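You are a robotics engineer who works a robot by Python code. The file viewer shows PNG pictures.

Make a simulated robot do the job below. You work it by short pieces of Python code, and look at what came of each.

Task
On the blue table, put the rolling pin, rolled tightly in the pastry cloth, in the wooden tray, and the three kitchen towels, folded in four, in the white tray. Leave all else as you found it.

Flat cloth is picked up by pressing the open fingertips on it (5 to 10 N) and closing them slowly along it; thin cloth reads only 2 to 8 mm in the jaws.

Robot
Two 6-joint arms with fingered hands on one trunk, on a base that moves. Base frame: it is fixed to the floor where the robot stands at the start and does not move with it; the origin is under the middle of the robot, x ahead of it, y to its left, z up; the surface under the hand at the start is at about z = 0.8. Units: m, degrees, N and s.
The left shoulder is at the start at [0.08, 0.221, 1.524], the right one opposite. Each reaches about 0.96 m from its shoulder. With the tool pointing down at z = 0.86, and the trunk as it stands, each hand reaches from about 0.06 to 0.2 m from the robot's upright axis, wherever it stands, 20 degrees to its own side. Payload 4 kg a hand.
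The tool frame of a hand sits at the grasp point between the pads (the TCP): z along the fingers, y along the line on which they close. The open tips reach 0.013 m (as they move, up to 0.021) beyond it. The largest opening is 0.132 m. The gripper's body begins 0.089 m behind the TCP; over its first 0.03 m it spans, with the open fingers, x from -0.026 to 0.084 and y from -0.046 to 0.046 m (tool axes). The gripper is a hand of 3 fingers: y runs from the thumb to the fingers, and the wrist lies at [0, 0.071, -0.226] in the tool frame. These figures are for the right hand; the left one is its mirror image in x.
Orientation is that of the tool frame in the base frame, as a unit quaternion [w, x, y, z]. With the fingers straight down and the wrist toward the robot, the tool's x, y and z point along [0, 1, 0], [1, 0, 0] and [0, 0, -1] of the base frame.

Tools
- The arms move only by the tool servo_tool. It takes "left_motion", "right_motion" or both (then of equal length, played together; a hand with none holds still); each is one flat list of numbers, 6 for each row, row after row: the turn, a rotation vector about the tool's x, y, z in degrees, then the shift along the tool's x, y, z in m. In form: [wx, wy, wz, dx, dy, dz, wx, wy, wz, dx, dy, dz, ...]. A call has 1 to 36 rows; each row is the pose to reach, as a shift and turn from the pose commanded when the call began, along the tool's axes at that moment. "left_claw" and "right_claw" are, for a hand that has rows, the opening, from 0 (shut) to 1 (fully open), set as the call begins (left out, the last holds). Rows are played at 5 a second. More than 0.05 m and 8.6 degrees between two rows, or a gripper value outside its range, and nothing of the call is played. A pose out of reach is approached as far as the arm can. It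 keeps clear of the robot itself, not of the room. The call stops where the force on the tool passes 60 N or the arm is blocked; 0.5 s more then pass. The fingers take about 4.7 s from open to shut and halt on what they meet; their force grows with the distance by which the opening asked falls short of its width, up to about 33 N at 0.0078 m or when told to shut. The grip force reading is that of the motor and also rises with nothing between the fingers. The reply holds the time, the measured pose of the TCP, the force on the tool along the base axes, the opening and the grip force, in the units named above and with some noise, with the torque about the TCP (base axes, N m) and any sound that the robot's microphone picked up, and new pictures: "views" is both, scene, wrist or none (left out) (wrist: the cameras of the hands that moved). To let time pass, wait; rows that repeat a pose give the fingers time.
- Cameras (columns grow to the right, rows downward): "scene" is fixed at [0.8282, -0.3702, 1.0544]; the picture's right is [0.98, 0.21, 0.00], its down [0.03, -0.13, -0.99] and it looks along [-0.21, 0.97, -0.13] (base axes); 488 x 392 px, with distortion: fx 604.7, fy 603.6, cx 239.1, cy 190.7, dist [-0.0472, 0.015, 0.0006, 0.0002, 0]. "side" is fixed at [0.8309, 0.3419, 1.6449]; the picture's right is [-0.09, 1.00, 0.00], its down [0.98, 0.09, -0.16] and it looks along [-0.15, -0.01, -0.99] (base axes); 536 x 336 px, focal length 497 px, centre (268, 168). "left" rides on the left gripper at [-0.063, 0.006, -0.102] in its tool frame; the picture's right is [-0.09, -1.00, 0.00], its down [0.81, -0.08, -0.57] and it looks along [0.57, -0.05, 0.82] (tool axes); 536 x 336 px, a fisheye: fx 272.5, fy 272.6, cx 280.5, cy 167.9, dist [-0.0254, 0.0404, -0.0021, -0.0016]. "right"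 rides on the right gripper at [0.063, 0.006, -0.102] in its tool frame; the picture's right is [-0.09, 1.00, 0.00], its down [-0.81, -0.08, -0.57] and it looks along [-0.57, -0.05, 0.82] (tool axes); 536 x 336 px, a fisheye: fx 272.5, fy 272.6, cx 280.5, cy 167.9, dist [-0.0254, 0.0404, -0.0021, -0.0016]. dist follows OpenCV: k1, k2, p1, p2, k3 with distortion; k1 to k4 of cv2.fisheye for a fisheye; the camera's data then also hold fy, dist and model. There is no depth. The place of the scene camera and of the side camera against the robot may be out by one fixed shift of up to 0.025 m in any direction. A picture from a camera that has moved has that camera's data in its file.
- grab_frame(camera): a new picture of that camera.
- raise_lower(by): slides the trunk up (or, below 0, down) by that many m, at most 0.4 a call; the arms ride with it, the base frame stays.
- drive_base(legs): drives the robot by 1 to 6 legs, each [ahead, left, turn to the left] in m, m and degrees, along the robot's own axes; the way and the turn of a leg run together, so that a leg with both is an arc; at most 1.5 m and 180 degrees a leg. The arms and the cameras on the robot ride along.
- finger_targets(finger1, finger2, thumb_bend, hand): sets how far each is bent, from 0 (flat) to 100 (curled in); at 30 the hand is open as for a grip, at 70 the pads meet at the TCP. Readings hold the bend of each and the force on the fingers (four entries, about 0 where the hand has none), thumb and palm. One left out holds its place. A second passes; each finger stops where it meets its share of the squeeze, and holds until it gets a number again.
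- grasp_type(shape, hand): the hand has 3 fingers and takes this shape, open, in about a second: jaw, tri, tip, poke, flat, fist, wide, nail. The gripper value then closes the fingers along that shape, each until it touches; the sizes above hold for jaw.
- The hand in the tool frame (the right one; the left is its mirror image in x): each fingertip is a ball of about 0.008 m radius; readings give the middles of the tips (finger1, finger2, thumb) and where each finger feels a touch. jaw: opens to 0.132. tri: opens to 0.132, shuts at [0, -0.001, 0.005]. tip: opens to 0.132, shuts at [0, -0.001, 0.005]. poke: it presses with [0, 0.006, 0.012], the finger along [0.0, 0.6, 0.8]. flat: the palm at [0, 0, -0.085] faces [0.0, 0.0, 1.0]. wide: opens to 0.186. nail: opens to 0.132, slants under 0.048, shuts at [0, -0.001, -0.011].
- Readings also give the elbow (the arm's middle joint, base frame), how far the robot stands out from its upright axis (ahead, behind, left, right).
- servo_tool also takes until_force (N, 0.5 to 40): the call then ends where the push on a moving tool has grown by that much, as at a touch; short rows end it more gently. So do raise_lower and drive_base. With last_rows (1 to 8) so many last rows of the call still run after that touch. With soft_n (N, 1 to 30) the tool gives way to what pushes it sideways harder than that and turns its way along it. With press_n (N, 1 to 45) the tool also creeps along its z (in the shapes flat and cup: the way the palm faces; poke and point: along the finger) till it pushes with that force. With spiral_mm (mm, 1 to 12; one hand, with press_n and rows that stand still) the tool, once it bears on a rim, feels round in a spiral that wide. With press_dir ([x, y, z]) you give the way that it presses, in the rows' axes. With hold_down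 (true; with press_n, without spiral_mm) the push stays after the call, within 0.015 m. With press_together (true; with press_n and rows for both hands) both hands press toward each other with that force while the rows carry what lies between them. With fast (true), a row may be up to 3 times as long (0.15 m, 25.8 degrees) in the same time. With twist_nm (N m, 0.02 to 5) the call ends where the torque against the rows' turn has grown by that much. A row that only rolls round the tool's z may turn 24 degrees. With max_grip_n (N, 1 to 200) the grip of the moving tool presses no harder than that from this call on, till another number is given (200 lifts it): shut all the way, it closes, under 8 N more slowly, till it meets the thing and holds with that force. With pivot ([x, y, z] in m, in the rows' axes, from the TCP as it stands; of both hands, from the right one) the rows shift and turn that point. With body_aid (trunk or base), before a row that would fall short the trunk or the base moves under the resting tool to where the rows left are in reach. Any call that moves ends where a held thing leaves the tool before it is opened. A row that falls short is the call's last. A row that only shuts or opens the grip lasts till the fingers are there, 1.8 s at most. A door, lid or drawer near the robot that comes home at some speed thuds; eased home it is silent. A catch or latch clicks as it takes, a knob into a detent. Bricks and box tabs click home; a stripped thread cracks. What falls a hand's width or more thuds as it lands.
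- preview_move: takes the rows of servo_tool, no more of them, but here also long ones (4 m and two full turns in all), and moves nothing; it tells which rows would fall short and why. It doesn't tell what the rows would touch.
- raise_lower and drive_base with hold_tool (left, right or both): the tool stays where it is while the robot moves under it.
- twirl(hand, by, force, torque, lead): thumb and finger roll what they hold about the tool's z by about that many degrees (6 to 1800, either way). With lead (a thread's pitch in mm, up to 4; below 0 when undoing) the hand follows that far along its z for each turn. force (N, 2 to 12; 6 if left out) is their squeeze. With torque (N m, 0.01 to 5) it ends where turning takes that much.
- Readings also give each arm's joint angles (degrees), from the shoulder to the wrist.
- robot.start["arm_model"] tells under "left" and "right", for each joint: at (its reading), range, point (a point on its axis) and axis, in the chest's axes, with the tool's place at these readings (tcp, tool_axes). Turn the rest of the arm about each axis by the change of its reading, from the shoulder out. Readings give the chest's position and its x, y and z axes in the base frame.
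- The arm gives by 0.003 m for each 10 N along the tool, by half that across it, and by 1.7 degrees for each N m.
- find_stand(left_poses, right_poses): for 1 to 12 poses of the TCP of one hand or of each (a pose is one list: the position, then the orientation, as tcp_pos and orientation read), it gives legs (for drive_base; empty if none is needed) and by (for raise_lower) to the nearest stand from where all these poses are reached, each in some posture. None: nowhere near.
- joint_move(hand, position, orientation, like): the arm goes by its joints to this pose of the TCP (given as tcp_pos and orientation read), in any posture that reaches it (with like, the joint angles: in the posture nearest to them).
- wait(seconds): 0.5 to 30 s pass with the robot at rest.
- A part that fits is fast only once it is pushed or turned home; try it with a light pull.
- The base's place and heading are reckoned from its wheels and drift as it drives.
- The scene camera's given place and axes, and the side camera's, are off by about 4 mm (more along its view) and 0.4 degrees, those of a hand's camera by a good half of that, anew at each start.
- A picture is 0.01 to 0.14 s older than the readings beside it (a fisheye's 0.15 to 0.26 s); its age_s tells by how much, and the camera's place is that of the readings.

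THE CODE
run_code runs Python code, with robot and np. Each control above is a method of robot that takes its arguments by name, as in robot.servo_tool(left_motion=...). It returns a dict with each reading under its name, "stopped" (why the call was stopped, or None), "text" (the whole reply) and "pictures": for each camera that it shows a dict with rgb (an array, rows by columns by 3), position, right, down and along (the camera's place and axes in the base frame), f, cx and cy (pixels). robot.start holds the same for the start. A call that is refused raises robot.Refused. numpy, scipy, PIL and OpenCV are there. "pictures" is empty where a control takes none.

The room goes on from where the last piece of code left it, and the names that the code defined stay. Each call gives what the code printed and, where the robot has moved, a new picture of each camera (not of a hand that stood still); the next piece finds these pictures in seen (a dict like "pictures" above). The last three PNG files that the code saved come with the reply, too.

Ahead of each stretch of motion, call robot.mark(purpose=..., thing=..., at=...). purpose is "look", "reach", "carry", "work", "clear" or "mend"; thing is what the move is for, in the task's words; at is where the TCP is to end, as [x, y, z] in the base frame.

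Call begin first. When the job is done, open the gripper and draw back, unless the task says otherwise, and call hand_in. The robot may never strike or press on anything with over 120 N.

Request:
begin()

```text
The code runs in /workdir/runs/start0.
time: 0.0
left_tcp_pos: [0.7284, 0.2214, 0.981]
left_orientation: [0.175, 0.686, 0.685, 0.173]
left_contact_force: [0.0, 0.0, 0.0]
left_wrist_torque: [0.0, 0.0, 0.0]
left_width: 0.1319
left_finger_force: 0.0
left_shape: jaw
left_bend: [30.0, 30.0, 30.0]
left_finger forces: [0.1, 0.0, 0.0, 0.1, 0.0, 0.0]
left_fingertips: [[-0.0125, 0.0739, 0.005], [0.0124, 0.0742, 0.0051], [0.0, -0.075, 0.004]]
left_joint angles: [0.0, 36.9, 0.0, 54.2, 0.0, -102.4, -0.1]
left_elbow: [0.336, 0.221, 1.2469]
right_tcp_pos: [0.5589, 0.1001, 0.9799]
right_orientation: [0.0, 0.707, 0.707, -0.001]
right_contact_force: [0.0, 0.0, 0.0]
right_wrist_torque: [0.0, 0.0, 0.0]
right_width: 0.1319
right_finger_force: 0.1
right_shape: jaw
right_bend: [30.0, 30.0, 30.0]
right_finger forces: [0.0, 0.1, 0.1, 0.0, 0.0, 0.0]
right_fingertips: [[0.0119, 0.0737, 0.0055], [-0.0118, 0.074, 0.0053], [-0.0001, -0.0751, 0.0044]]
right_joint angles: [-30.4, 46.9, 0.0, 34.8, 21.1, -115.8, 33.8]
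right_elbow: [0.338, -0.069, 1.295]
trunk travel left (down, up): [-0.776, 0.064]
robot x, y, heading: [-0.004, 0.0007, 0.2]
stands out: [0.81, 0.29, 0.29, 0.32]
chest position: [0.0054, 0.0014, 1.5236]
chest axes: [[1.0, 0.0, -0.0035], [0.0, 1.0, -0.0009], [0.0035, 0.0009, 1.0]]
at 0 s; pictures: scene, right, left, side
```

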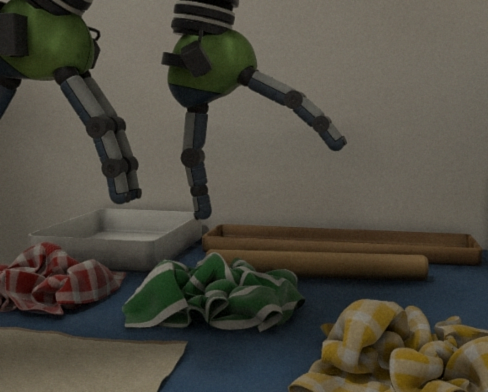

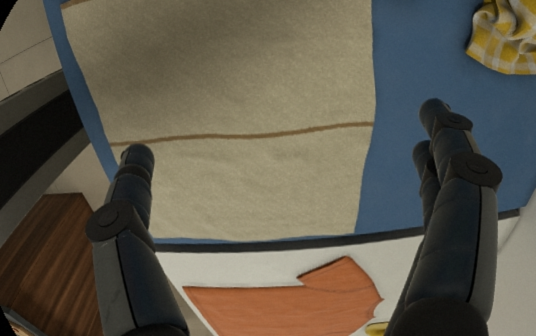

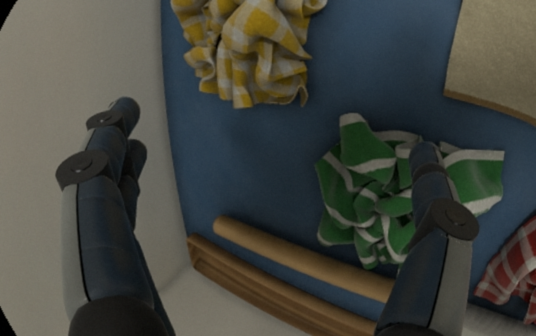

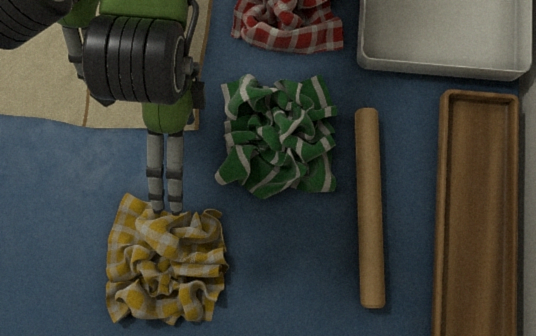

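```python
from PIL import Image
import cv2, json
S=robot.start
print(S.keys())
for k,p in S['pictures'].items():
    print(k,{a:(b if a!='rgb' else b.shape) for a,b in p.items()})
print(S['arm_model'])
def save(p,name,sc=2.5,gain=1.4):
    im=p['rgb'] if isinstance(p,dict) else p
    im=np.clip((im.astype(float)/255)**0.8*255*gain/1.2,0,255).astype(np.uint8)
    im=cv2.resize(im,None,fx=sc,fy=sc,interpolation=cv2.INTER_CUBIC)
    Image.fromarray(im).save(name)
save(S['pictures']['side'],'side.png');save(S['pictures']['scene'],'scene.png');save(S['pictures']['right'],'right.png')
```

```text
dict_keys(['stopped', 'text', 'time', 'left_tcp_pos', 'left_orientation', 'left_contact_force', 'left_wrist_torque', 'left_width', 'left_finger_force', 'left_shape', 'left_bend', 'left_finger forces', 'left_fingertips', 'left_joint angles', 'left_elbow', 'right_tcp_pos', 'right_orientation', 'right_contact_force', 'right_wrist_torque', 'right_width', 'right_finger_force', 'right_shape', 'right_bend', 'right_finger forces', 'right_fingertips', 'right_joint angles', 'right_elbow', 'trunk travel left (down, up)', 'robot x, y, heading', 'stands out', 'chest position', 'chest axes', 'pictures', 'arm_model'])
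scene {'position': array([ 0.8282, -0.3702,  1.0544]), 'right': array([0.9782, 0.2079, 0.    ]), 'down': array([ 0.0274, -0.1291, -0.9913]), 'along': array([-0.2061,  0.9696, -0.132 ]), 'f': 604.7, 'cx': 239.1, 'cy': 190.7, 'fy': 603.6, 'dist': array([-0.0472,  0.015 ,  0.0006,  0.0002,  0.    ]), 'model': 'radial', 'age_s': 0.1, 'rgb': (392, 488, 3)}
right {'position': array([0.5652, 0.1635, 1.082 ]), 'right': array([ 9.957e-01, -9.310e-02,  9.000e-04]), 'down': array([-0.0766, -0.8139,  0.5759]), 'along': array([-0.053 , -0.5735, -0.8175]), 'f': 272.5, 'cx': 280.5, 'cy': 167.9, 'fy': 272.6, 'dist': array([-0.0254,  0.0404, -0.0021, -0.0016]), 'model': 'fisheye', 'age_s': 0.204, 'rgb': (336, 536, 3)}
left {'position': array([0.6845, 0.1586, 1.0733]), 'right': array([-0.8741, -0.0918, -0.4769]), 'down': array([-0.3404,  0.8161,  0.467 ]), 'along': array([ 0.3464,  0.5705, -0.7446]), 'f': 272.5, 'cx': 280.5, 'cy': 167.9, 'fy': 272.6, 'dist': array([-0.0254,  0.0404, -0.0021, -0.0016]), 'model': 'fisheye', 'age_s': 0.193, 'rgb': (336, 536, 3)}
side {'position': array([0.8309, 0.3419, 1.6449]), 'right': array([-0.0903,  0.9959,  0.    ]), 'down': array([ 0.9839,  0.0892, -0.1551]), 'along': array([-0.1545, -0.014 , -0.9879]), 'f': 496.6, 'cx': 268.0, 'cy': 168.0, 'age_s': 0.075, 'rgb': (336, 536, 3)}
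{'left': {'at': [0.0, 36.94, 0.0, 54.22, 0.04, -102.41, -0.09], 'range': [[-107.0, 107.0], [-66.0, 124.0], [0.0, 0.0], [2.0, 147.0], [-164.0, 164.0], [-115.0, 115.0], [-172.0, 172.0]], 'point': [[0.0742, 0.2193, 0.1042], [0.0746, 0.2194, 0.0006], [0.1425, 0.2195, -0.0891], [0.3313, 0.2196, -0.2754], [0.4416, 0.2197, -0.3108], [0.6741, 0.2196, -0.3052], [0.6607, 0.2197, -0.3739]], 'axis': [[-0.0035, -0.0009, 1.0], [-0.0001, -1.0, -0.0009], [0.0, 0.0, 0.0], [-0.0001, -1.0, -0.0009], [-0.9997, 0.0001, -0.0237], [-0.0001, -1.0, -0.0002], [0.1917, -0.0002, 0.9815]], 'slides': [False, False, False, False, False, False, False], 'tcp': [0.7214, 0.2195, -0.5369], 'tool_axes': [[0.0016, 1.0, -0.0001], [0.8751, -0.0014, 0.484], [0.484, -0.0009, -0.8751]]}, 'right': {'at': [-30.4, 46.89, 0.0, 34.76, 21.1, -115.81, 33.78], 'range': [[-107.0, 107.0], [-66.0, 124.0], [0.0, 0.0], [2.0, 147.0], [-164.0, 164.0], [-115.0, 115.0], [-172.0, 172.0]], 'point': [[0.0742, -0.2224, 0.1038], [0.0746, -0.2223, 0.0002], [0.1457, -0.1806, -0.0764], [0.3339, -0.0704, -0.2273], [0.4227, -0.0184, -0.2804], [0.6213, 0.0981, -0.3134], [0.5767, 0.0981, -0.3673]], 'axis': [[0.0035, 0.0009, -1.0], [0.506, -0.8625, 0.001], [0.0, 0.0, 0.0], [0.506, -0.8625, 0.001], [0.8539, 0.5007, -0.1418], [0.4282, -0.8308, -0.3554], [-0.6381, 0.0005, -0.77]], 'slides': [False, False, False, False, False, False, False], 'tcp': [0.552, 0.0982, -0.5394], 'tool_axes': [[-0.0001, 1.0, 0.0007], [1.0, 0.0001, 0.0061], [0.0061, 0.0007, -1.0]]}}
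at 0 s; pictures: side.png, scene.png, right.png
```

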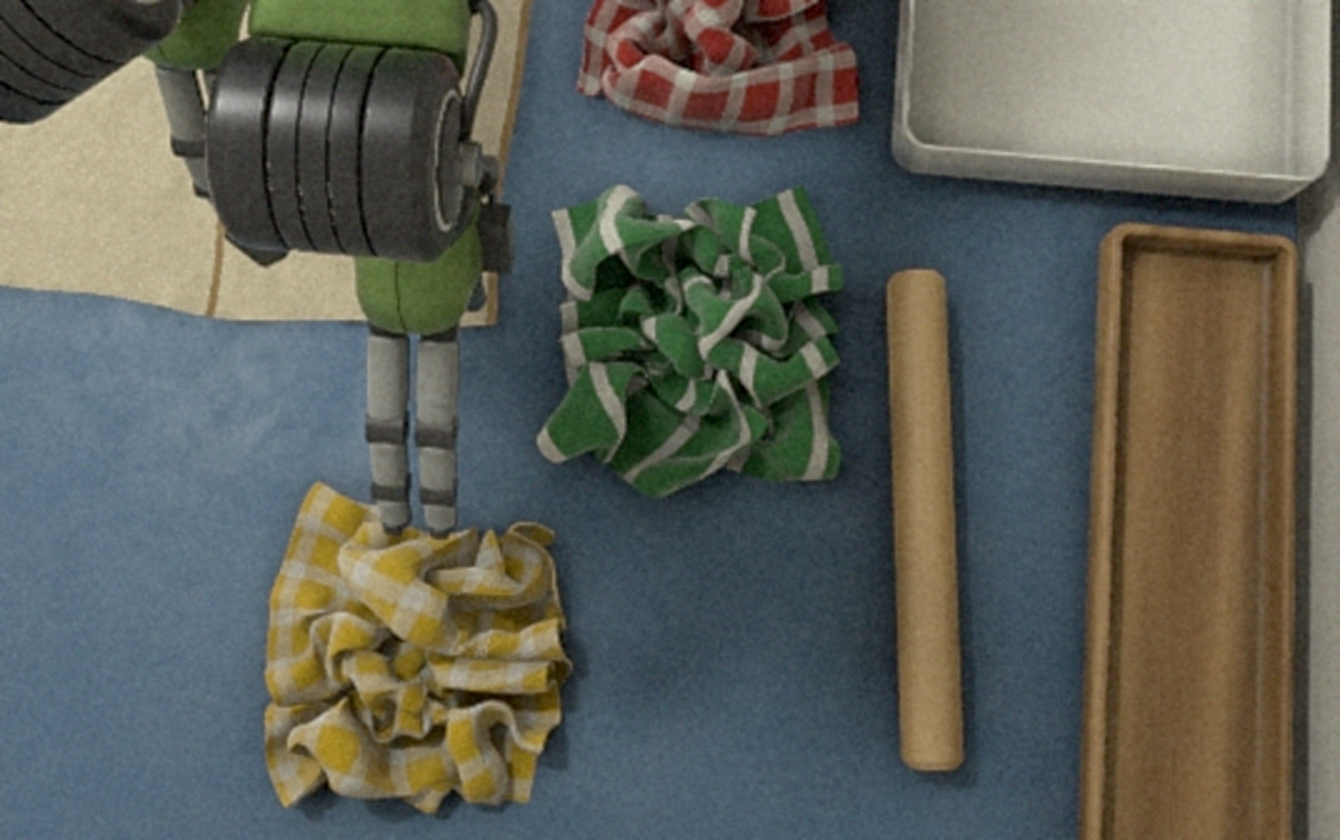

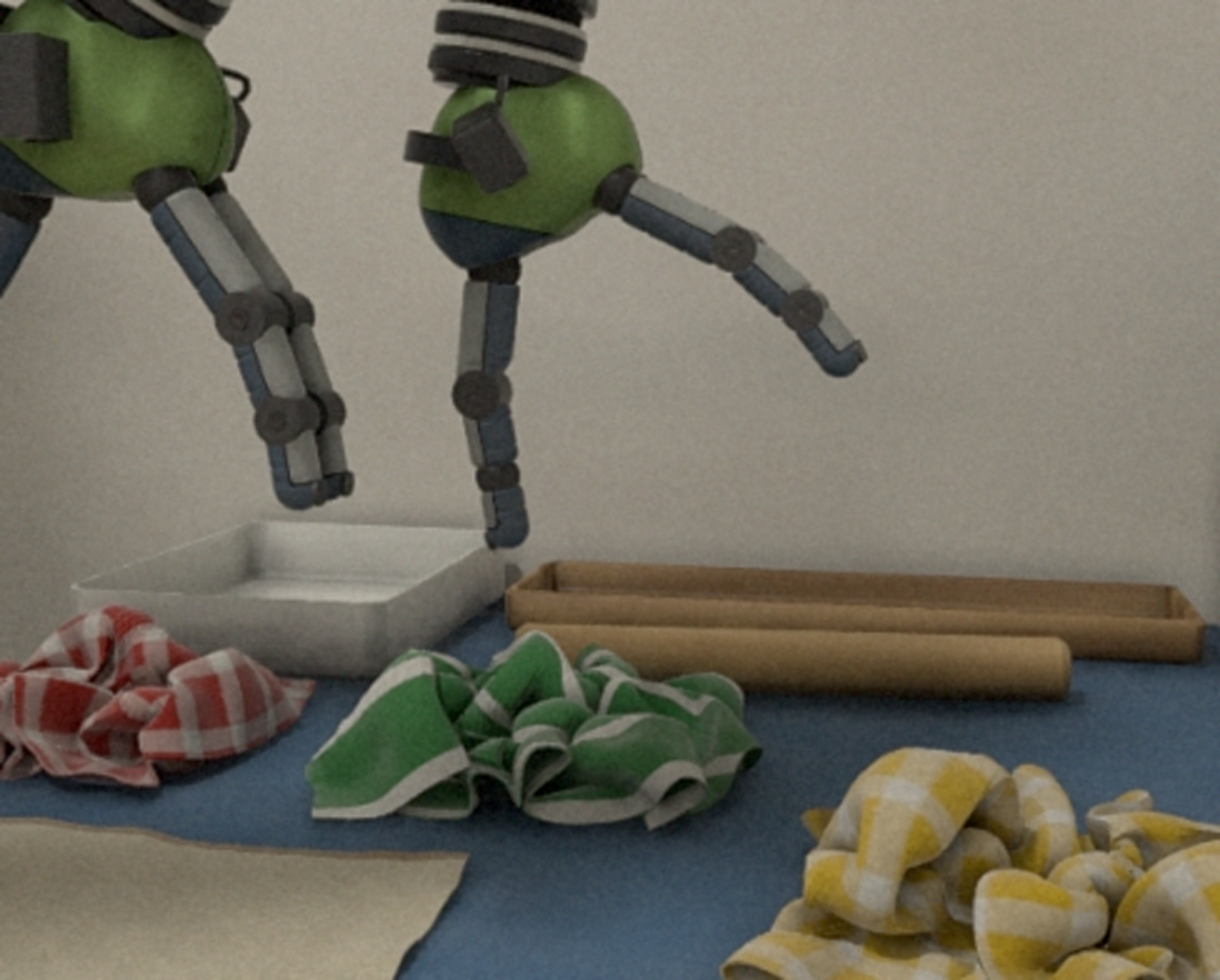

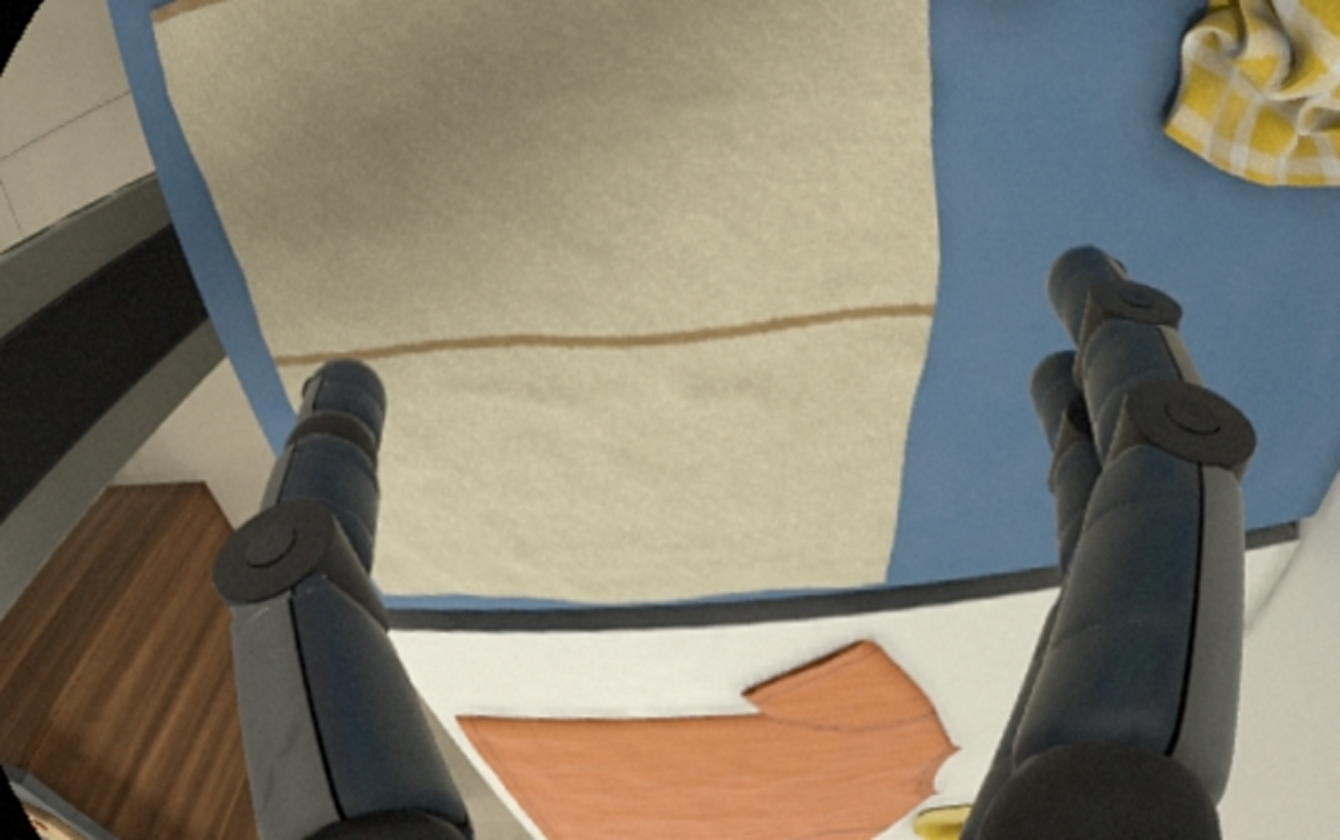

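```python
from scipy.spatial.transform import Rotation as Rot, Slerp
def Kmat(p): return np.array([[p['f'],0,p['cx']],[0,p.get('fy',p['f']),p['cy']],[0,0,1.]])
def camR(p): return np.array([p['right'],p['down'],p['along']],float)
OFF={'side':np.zeros(3),'scene':np.zeros(3)}
def proj(p,X,off=None):
    X=np.atleast_2d(np.array(X,float)); pos=np.array(p['position'])+(off if off is not None else 0)
    c=(X-pos)@camR(p).T
    m=p.get('model'); K=Kmat(p)
    if m=='fisheye':
        r=np.hypot(c[:,0],c[:,1]); th=np.arctan2(r,c[:,2]); k=p['dist']
        td=th*(1+k[0]*th**2+k[1]*th**4+k[2]*th**6+k[3]*th**8)
        td=np.where(th>1.35,10,td)
        x=td*c[:,0]/np.maximum(r,1e-9); y=td*c[:,1]/np.maximum(r,1e-9)
    else:
        z=np.maximum(c[:,2],1e-3)
        x=c[:,0]/z; y=c[:,1]/z
        if m=='radial':
            k=p['dist']; r2=x*x+y*y; f=1+k[0]*r2+k[1]*r2**2+k[4]*r2**3
            x,y=x*f+2*k[2]*x*y+k[3]*(r2+2*x*x), y*f+k[2]*(r2+2*y*y)+2*k[3]*x*y
    return np.c_[K[0,0]*x+K[0,2],K[1,1]*y+K[1,2]]
def ray(p,uv):
    uv=np.atleast_2d(np.array(uv,float)); K=Kmat(p); m=p.get('model')
    if m=='fisheye':
        x=(uv[:,0]-K[0,2])/K[0,0]; y=(uv[:,1]-K[1,2])/K[1,1]; td=np.hypot(x,y); th=td.copy(); k=p['dist']
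        for i in range(30): th=td/(1+k[0]*th**2+k[1]*th**4+k[2]*th**6+k[3]*th**8)
        s=np.sin(th)/np.maximum(td,1e-9); c=np.c_[x*s,y*s,np.cos(th)]
    else:
        n=cv2.undistortPoints(uv.reshape(-1,1,2),K,np.array(p['dist']) if m=='radial' else None).reshape(-1,2)
        c=np.c_[n,np.ones(len(n))]
    d=c@camR(p); return d/np.linalg.norm(d,axis=1)[:,None]
def unproj(p,uv,z,off=None):
    d=ray(p,uv); pos=np.array(p['position'])+(off if off is not None else 0)
    return pos+d*((z-pos[2])/d[:,2])[:,None]
def tri(obs):
    A=np.zeros((3,3));b=np.zeros(3);L=[]
    for o in obs:
        p,uv=o[0],o[1]; pos=np.array(p['position'])+(o[2] if len(o)>2 else 0)
        d=ray(p,uv)[0]; M=np.eye(3)-np.outer(d,d); A+=M; b+=M@pos; L.append((M,pos))
    X=np.linalg.solve(A,b); return X,[np.linalg.norm(M@(X-pos)) for M,pos in L]
def bright(im,gain=1.4): return np.clip((im.astype(float)/255)**0.8*255*gain/1.2,0,255).astype(np.uint8)
def ortho(p,name=None,z=0.8,xr=(0.25,1.15),yr=(-0.4,0.85),res=0.001,off=None,grid=0.05,gain=1.4,marks=None):
    # picture like the side camera: right=+y, down=+x
    xs=np.arange(xr[0],xr[1],res); ys=np.arange(yr[0],yr[1],res)
    Y,X=np.meshgrid(ys,xs); P=np.c_[X.ravel(),Y.ravel(),np.full(X.size,z)]
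    uv=proj(p,P,off).astype(np.float32)
    im=cv2.remap(bright(p['rgb'],gain),uv[:,0].reshape(X.shape),uv[:,1].reshape(X.shape),cv2.INTER_CUBIC)
    im=np.ascontiguousarray(im)
    if grid:
        ov=im.copy()
        for gx in np.arange(np.ceil(xr[0]/grid)*grid,xr[1],grid):
            r=int(round((gx-xr[0])/res)); cv2.line(ov,(0,r),(im.shape[1],r),(255,255,255),1); cv2.putText(im,'%.2f'%gx,(2,r-2),0,0.42,(255,255,0),1);cv2.putText(ov,'%.2f'%gx,(2,r-2),0,0.42,(255,255,0),1)
        for gy in np.arange(np.ceil(yr[0]/grid)*grid,yr[1],grid):
            c=int(round((gy-yr[0])/res)); cv2.line(ov,(c,0),(c,im.shape[0]),(255,255,255),1); cv2.putText(im,'%.2f'%gy,(c+2,12),0,0.42,(255,255,0),1);cv2.putText(ov,'%.2f'%gy,(c+2,12),0,0.42,(255,255,0),1)
        im=cv2.addWeighted(im,0.75,ov,0.25,0)
    if marks is not None:
        for m in marks: cv2.circle(im,(int((m[1]-yr[0])/res),int((m[0]-xr[0])/res)),4,(255,0,255),1)
    if name: Image.fromarray(im).save(name)
    return im
P0=S['pictures']
ortho(P0['side'],'o_side.png');ortho(P0['right'],'o_right.png');ortho(P0['left'],'o_left.png')
```

```text
at 0 s; pictures: o_side.png, o_right.png, o_left.png
```

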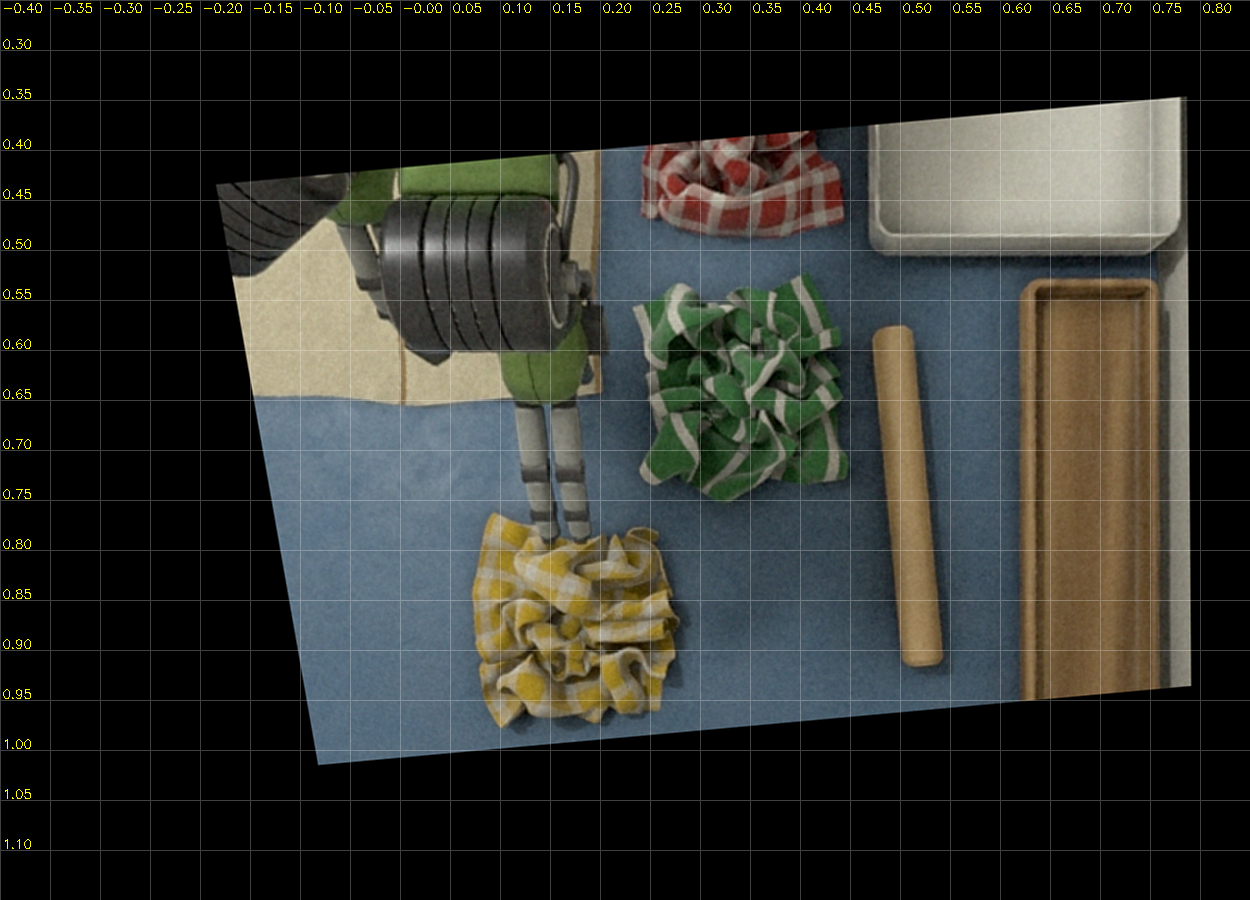

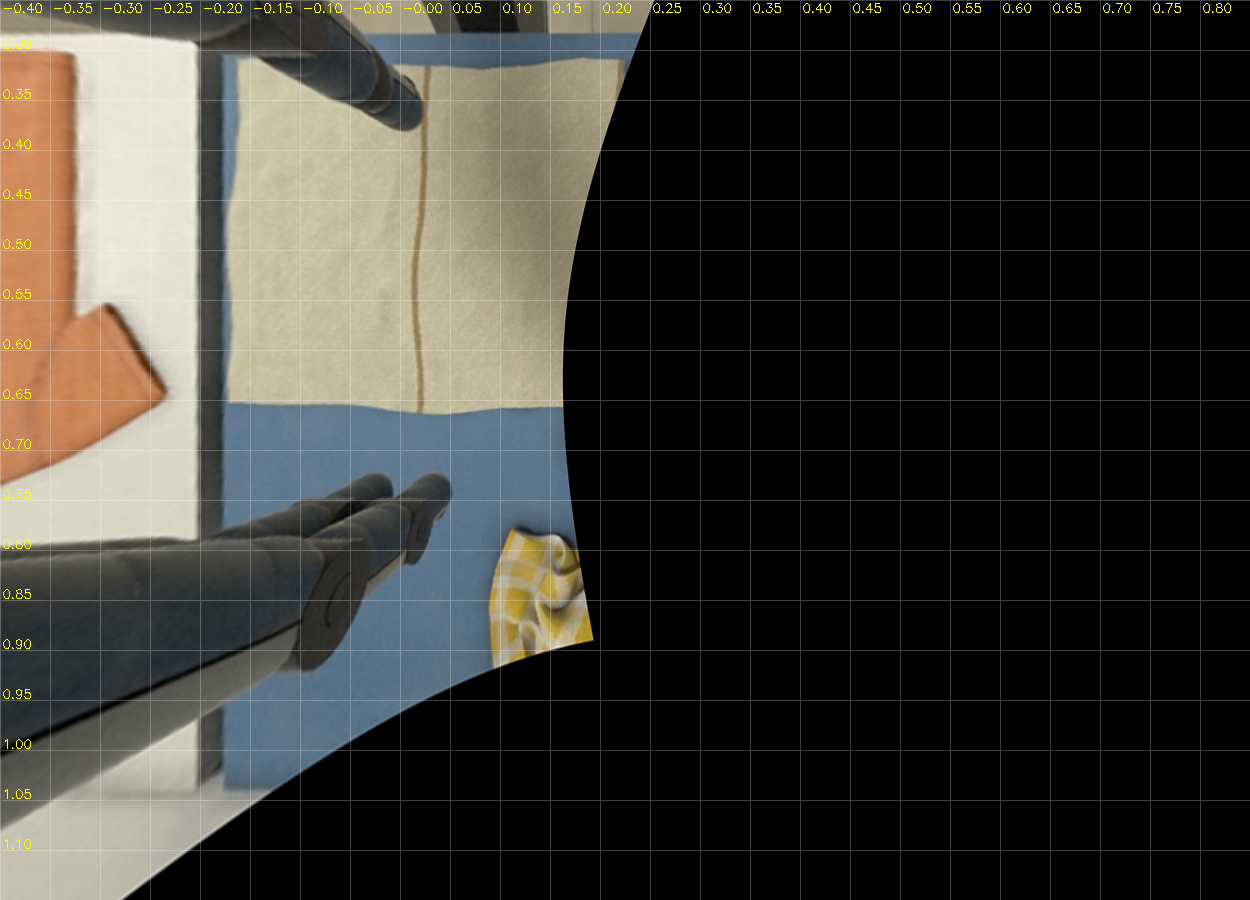

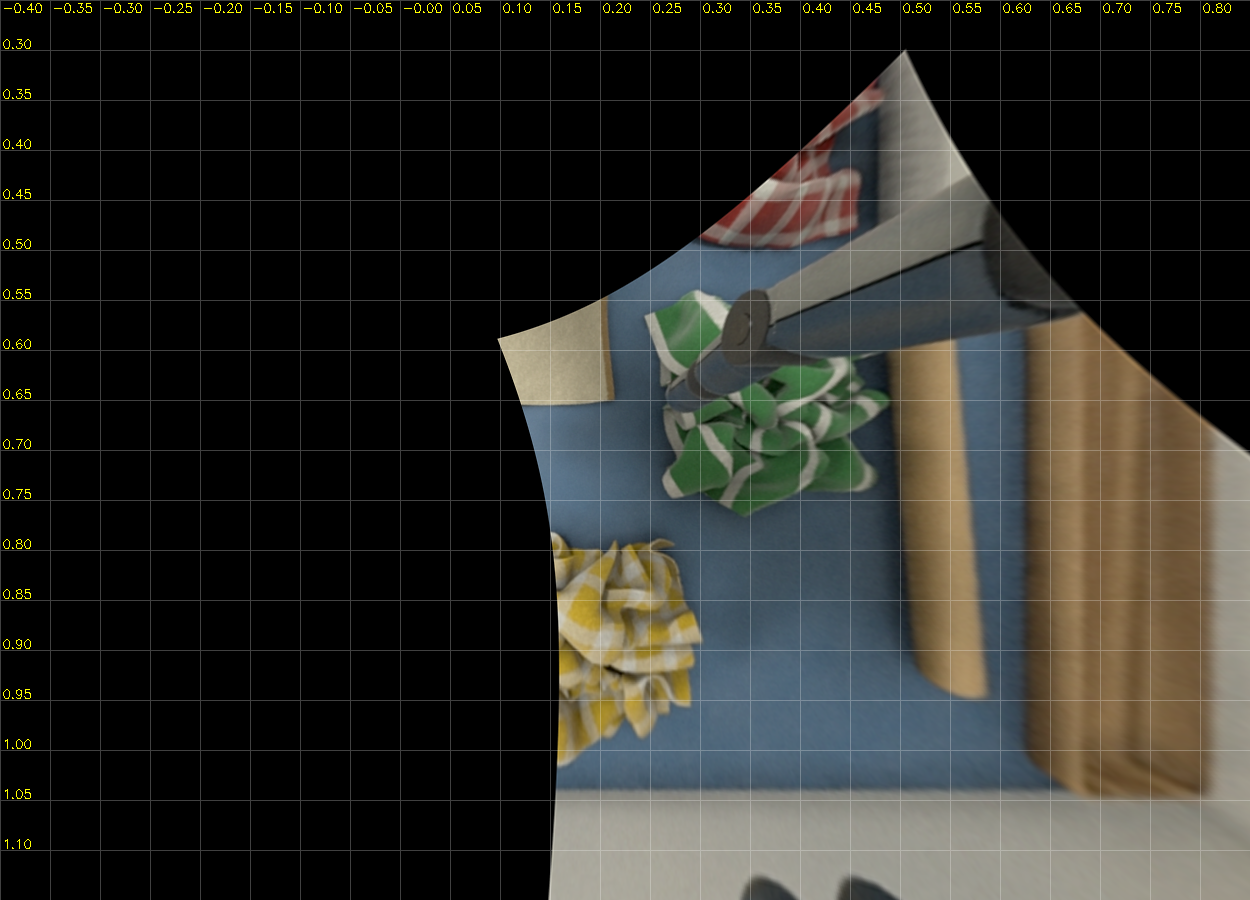

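```python
from scipy.optimize import least_squares
AM=S['arm_model']
def q2R(q): return Rot.from_quat([q[1],q[2],q[3],q[0]]).as_matrix()
def R2q(R):
    q=Rot.from_matrix(R).as_quat(); return [q[3],q[0],q[1],q[2]]
def rodr(a,t):
    K=np.array([[0,-a[2],a[1]],[a[2],0,-a[0]],[-a[1],a[0],0]]); return np.eye(3)+np.sin(t)*K+(1-np.cos(t))*K@K
JI=[0,1,3,4,5,6]
def fk(h,q,full=False):
    m=AM[h]; R=np.eye(3); t=np.zeros(3); pts=[];axs=[]
    for i in JI:
        a=np.array(m['axis'][i]);a=a/np.linalg.norm(a); p=np.array(m['point'][i])
        pts.append(R@p+t); axs.append(R@a)
        Ri=rodr(a,np.radians(q[i]-m['at'][i]))
        t=t+R@(p-Ri@p); R=R@Ri
    T=np.array(m['tool_axes']).T; U,_,V=np.linalg.svd(T); T=U@V
    P=R@np.array(m['tcp'])+t
    return (P,R@T,pts,axs) if full else (P,R@T)
def ik(h,P,Rg,chest,q0,iters=60):
    m=AM[h]; lo=np.array([r[0] for r in m['range']]);hi=np.array([r[1] for r in m['range']])
    q=np.array(q0,float); Pc=np.array(P)-chest
    for it in range(iters):
        p,R,pts,axs=fk(h,q,True)
        e=np.r_[Pc-p,0.25*Rot.from_matrix(Rg@R.T).as_rotvec()]
        if np.linalg.norm(e)<1e-4: break
        J=np.array([np.r_[np.cross(a,p-o),0.25*a] for a,o in zip(axs,pts)]).T
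        dq=J.T@np.linalg.solve(J@J.T+1e-4*np.eye(6),e)
        n=np.abs(dq).max()
        if n>0.4: dq*=0.4/n
        q[JI]+=np.degrees(dq); q=np.clip(q,lo,hi)
    return q,np.linalg.norm(e)
def margin(h,q):
    m=AM[h]; return min(min(q[i]-m['range'][i][0],m['range'][i][1]-q[i]) for i in JI)
def ori(yaw,tilt=0,tdir=0):
    # yaw: heading of tool y (thumb->fingers) from base x; tilt: fingers lean by tilt toward heading tdir
    R0=np.array([[0,1,0],[1,0,0],[0,0,-1.]]).T
    R=Rot.from_euler('z',yaw,degrees=True).as_matrix()@R0
    d=np.array([np.cos(np.radians(tdir)),np.sin(np.radians(tdir)),0]); ax=np.cross([0,0,-1],d)
    return rodr(ax,np.radians(tilt))@R
ch=np.array(S['chest position'])
for h in ['left','right']:
    p,R=fk(h,S[h+'_joint angles']); print(p+ch,S[h+'_tcp_pos'],np.round(R2q(R),3))
def iks(h,P,R,chest):
    out=[]
    for j5 in (-90,0,90):
      for j6 in (-70,70):
        for j7 in (-120,0,120):
            q,e=ik(h,P,R,chest,[0,30,0,60,j5,j6,j7],40)
            if e<1e-3 and not any(np.abs(q-o).max()<3 for o in out): out.append(q)
    return out
for x in (0.35,0.5,0.65,0.8):
  for yaw in (0,45,90,135,180,-135,-90,-45):
    print(x,yaw,[np.round(q).astype(int).tolist() for q in iks('left',[x,0.2,0.815],ori(yaw),ch-[0,0,0.1])])
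```

```text
[0.72637362 0.22104715 0.98612064] [0.7284, 0.2214, 0.981] [0.176 0.685 0.684 0.176]
[0.55770167 0.09974759 0.98448115] [0.5589, 0.1001, 0.9799] [0.002 0.707 0.707 0.003]
0.35 0 []
0.35 45 []
0.35 90 [[10, -17, 0, 111, 40, -100, 85], [10, -17, 0, 111, -140, 100, -95]]
0.35 135 [[8, -25, 0, 116, -147, 69, -58], [7, -25, 0, 116, 33, -69, 122]]
0.35 180 [[-6, -28, 0, 119, -5, -51, -172]]
0.35 -135 [[-18, -23, 0, 115, -36, -75, -113], [-18, -23, 0, 115, 144, 75, 67]]
0.35 -90 [[-19, -15, 0, 109, -39, -105, -78], [-19, -15, 0, 109, 141, 106, 102]]
0.35 -45 []
0.5 0 []
0.5 45 []
0.5 90 [[7, 6, 0, 88, 40, -97, 87], [7, 6, 0, 88, -140, 97, -93]]
0.5 135 [[4, -2, 0, 97, -149, 70, -54], [4, -2, 0, 97, 31, -70, 126]]
0.5 180 []
0.5 -135 [[-11, -1, 0, 96, -34, -73, -120], [-11, -1, 0, 96, 146, 73, 60]]
0.5 -90 [[-12, 7, 0, 86, -40, -101, -83], [-12, 7, 0, 86, 140, 101, 97]]
0.5 -45 []
0.65 0 []
0.65 45 []
0.65 90 [[5, 34, 0, 47, 40, -86, 80], [5, 34, 0, 47, -140, 86, -100]]
0.65 135 [[3, 23, 0, 65, -147, 63, -57], [3, 23, 0, 65, 33, -63, 123]]
0.65 180 []
0.65 -135 [[-8, 23, 0, 63, -34, -65, -118], [-8, 23, 0, 63, 146, 65, 62]]
0.65 -90 [[-9, 35, 0, 44, -39, -88, -76], [-9, 35, 0, 44, 141, 88, 104]]
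0.65 -45 []
0.8 0 []
0.8 45 []
0.8 90 []
0.8 135 []
0.8 180 []
0.8 -135 []
0.8 -90 []
0.8 -45 []
at 0 s; pictures: none, as the robot has not moved
```

```python
def avg(cam,n=6):
    ps=[]
    for i in range(n):
        r=robot.grab_frame(camera=cam); ps.append(r['pictures'][cam] if 'pictures' in r else r)
    p=dict(ps[-1]); p['rgb']=np.mean([q['rgb'].astype(float) for q in ps],0).round().astype(np.uint8); return p
A0={c:avg(c) for c in ['side','scene','left','right']}
def tips(st,h): return np.array(st[h+'_tcp_pos'])+np.array(st[h+'_fingertips'])@q2R(st[h+'_orientation']).T
def crop(p,box,sc=6,pts=None,name=None,gain=1.6,tick=10):
    x0,y0,x1,y1=box
    im=cv2.resize(bright(p['rgb'][y0:y1,x0:x1],gain),None,fx=sc,fy=sc,interpolation=cv2.INTER_CUBIC)
    if pts is not None:
        for u,v in pts: cv2.circle(im,(int((u-x0+.5)*sc),int((v-y0+.5)*sc)),3,(255,0,255),-1)
    for u in range((x0//tick+1)*tick,x1,tick):
        c=int((u-x0+.5)*sc); cv2.line(im,(c,0),(c,6),(255,255,0),1); cv2.putText(im,str(u),(c-10,17),0,0.35,(255,255,0),1)
    for v in range((y0//tick+1)*tick,y1,tick):
        c=int((v-y0+.5)*sc); cv2.line(im,(0,c),(6,c),(255,255,0),1); cv2.putText(im,str(v),(8,c+4),0,0.35,(255,255,0),1)
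    if name: Image.fromarray(im).save(name)
    return im
T=np.r_[tips(S,'left'),tips(S,'right')]
print(T); print(proj(A0['scene'],T)); print(proj(A0['side'],T))
crop(A0['scene'],(80,60,370,240),4,proj(A0['scene'],T),'a.png',2.0,20)
crop(A0['side'],(40,40,220,230),5,proj(A0['side'],T),'b.png')
crop(A0['left'],(0,0,536,336),2,proj(A0['left'],T[:3]),'c.png',1.6,20)
```

```text
[[0.7957125  0.20883475 1.01188044]
 [0.79607533 0.23373412 1.01187604]
 [0.66438718 0.22143825 0.94171441]
 [0.63259214 0.11199214 0.97427894]
 [0.63289244 0.08829244 0.97451203]
 [0.48379385 0.09999385 0.97560637]]
[[332.36654505 155.51804832]
 [334.19393508 153.71064615]
 [202.92220471 220.60491079]
 [133.00827762 204.44485381]
 [122.45653444 208.53286575]
 [-27.62426361 199.64489548]]
[[166.47402999 208.57430995]
 [185.86072885 210.6253971 ]
 [195.83569176 122.94494911]
 [117.48755195  88.40754128]
 [100.64972166  87.0913018 ]
 [123.09416664 -11.28269716]]
at 0 s; pictures: a.png, b.png, c.png
```

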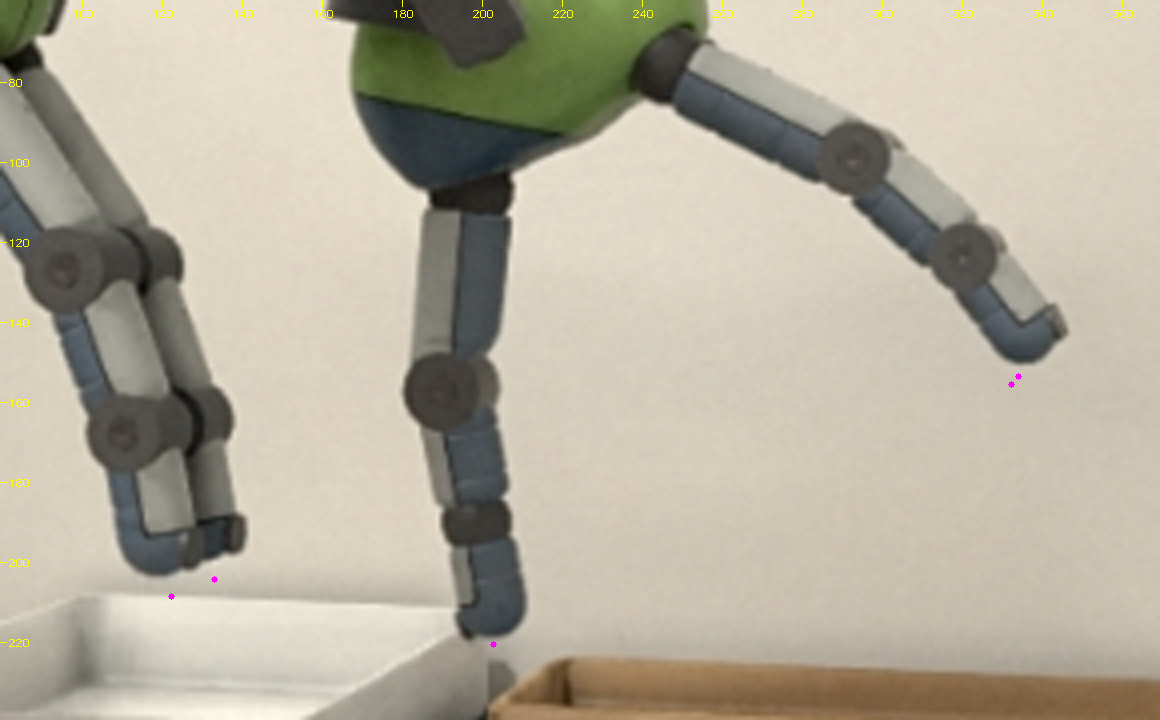

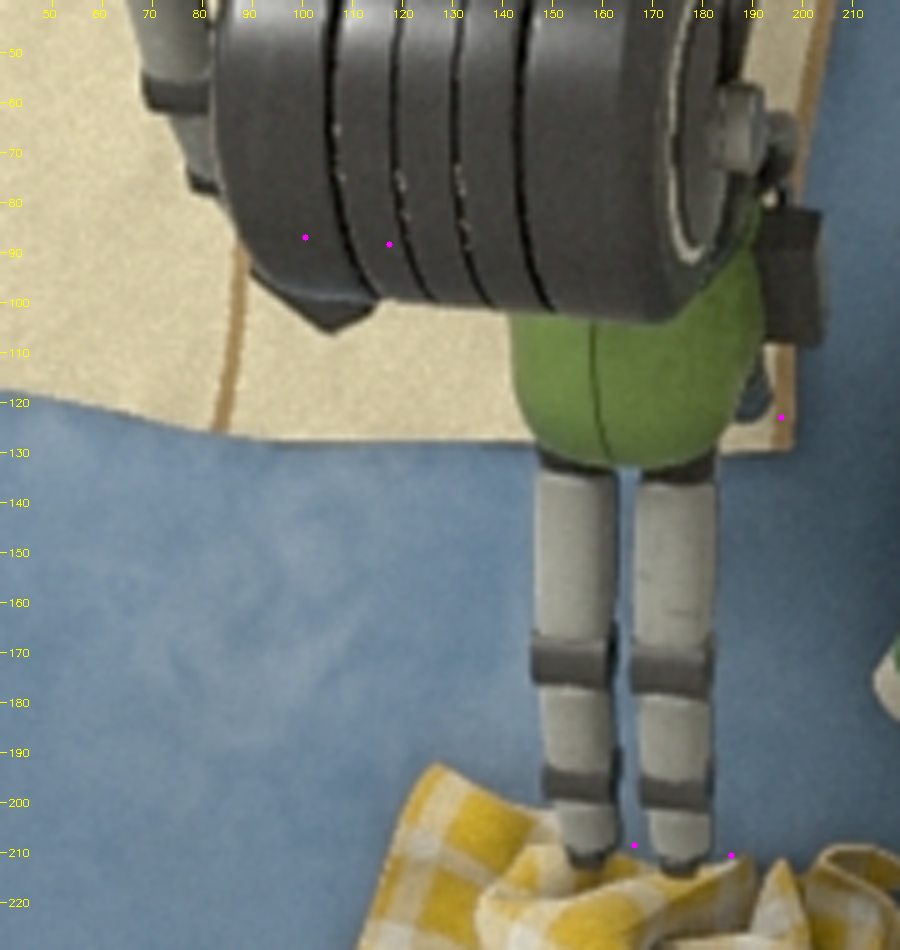

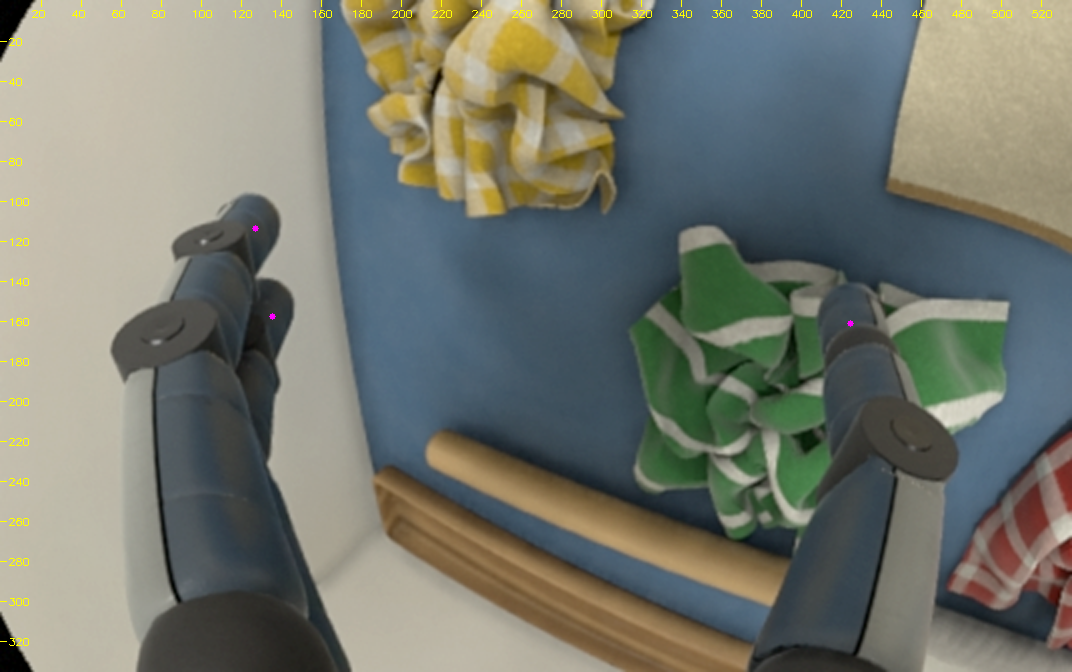

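```python
def res(v):
    os_,oc,z=v[0:3],v[3:6],v[6]; c1=np.r_[v[7:9],z+.002]; c2=np.r_[v[9:11],z+.002]; r=[]
    for X,uv in ((T[0],(157.5,204)),(T[1],(175.5,205.5)),(T[2],(188.5,118.5))): r+=list(proj(A0['side'],X,os_)[0]-uv)
    for X,uv in ((T[0],(335.5,142)),(T[2],(202.5,210.5)),(T[4],(118.5,194))): r+=list(proj(A0['scene'],X,oc)[0]-uv)
    r+=list(proj(A0['side'],c1,os_)[0]-(198.5,129.5)); r+=list(0.7*(proj(A0['left'],c1)[0]-(443,93.5))); r+=list(proj(A0['scene'],c1,oc)[0]-(186.5,342))
    r+=list(proj(A0['side'],c2,os_)[0]-(83.5,126)); r+=list(0.7*(proj(A0['right'],c2)[0]-(373.5,124)))
    r+=list((os_-oc)/0.007)
    return np.array(r)
s=least_squares(res,[0,0,0,0,0,0,.8,.65,.21,.66,.02]); print(s.x.round(4),s.fun.round(1))
OFF['side']=s.x[:3];OFF['scene']=s.x[3:6]; ZT=s.x[6]
crop(A0['side'],(340,80,536,336),4,None,'a.png')
crop(A0['scene'],(0,190,488,392),2.6,None,'b.png',2.0,20)
ortho(A0['right'],'c.png',z=ZT,xr=(0.25,0.75),yr=(-0.25,0.28),res=0.0005)
```

```text
[ 0.0037  0.0098 -0.0124 -0.003   0.0135 -0.0136  0.802   0.6492  0.2134
  0.6616  0.0199] [-0.5  0.1  1.3  0.7 -0.4 -0.8 -0.5 -0.1 -0.4 -0.8  0.3  0.4 -1.3 -0.3
  0.1  1.2  0.4  0.3  0.5  0.3 -0.2  0.6  1.  -0.5  0.2]
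at 0 s; pictures: a.png, b.png, c.png
```

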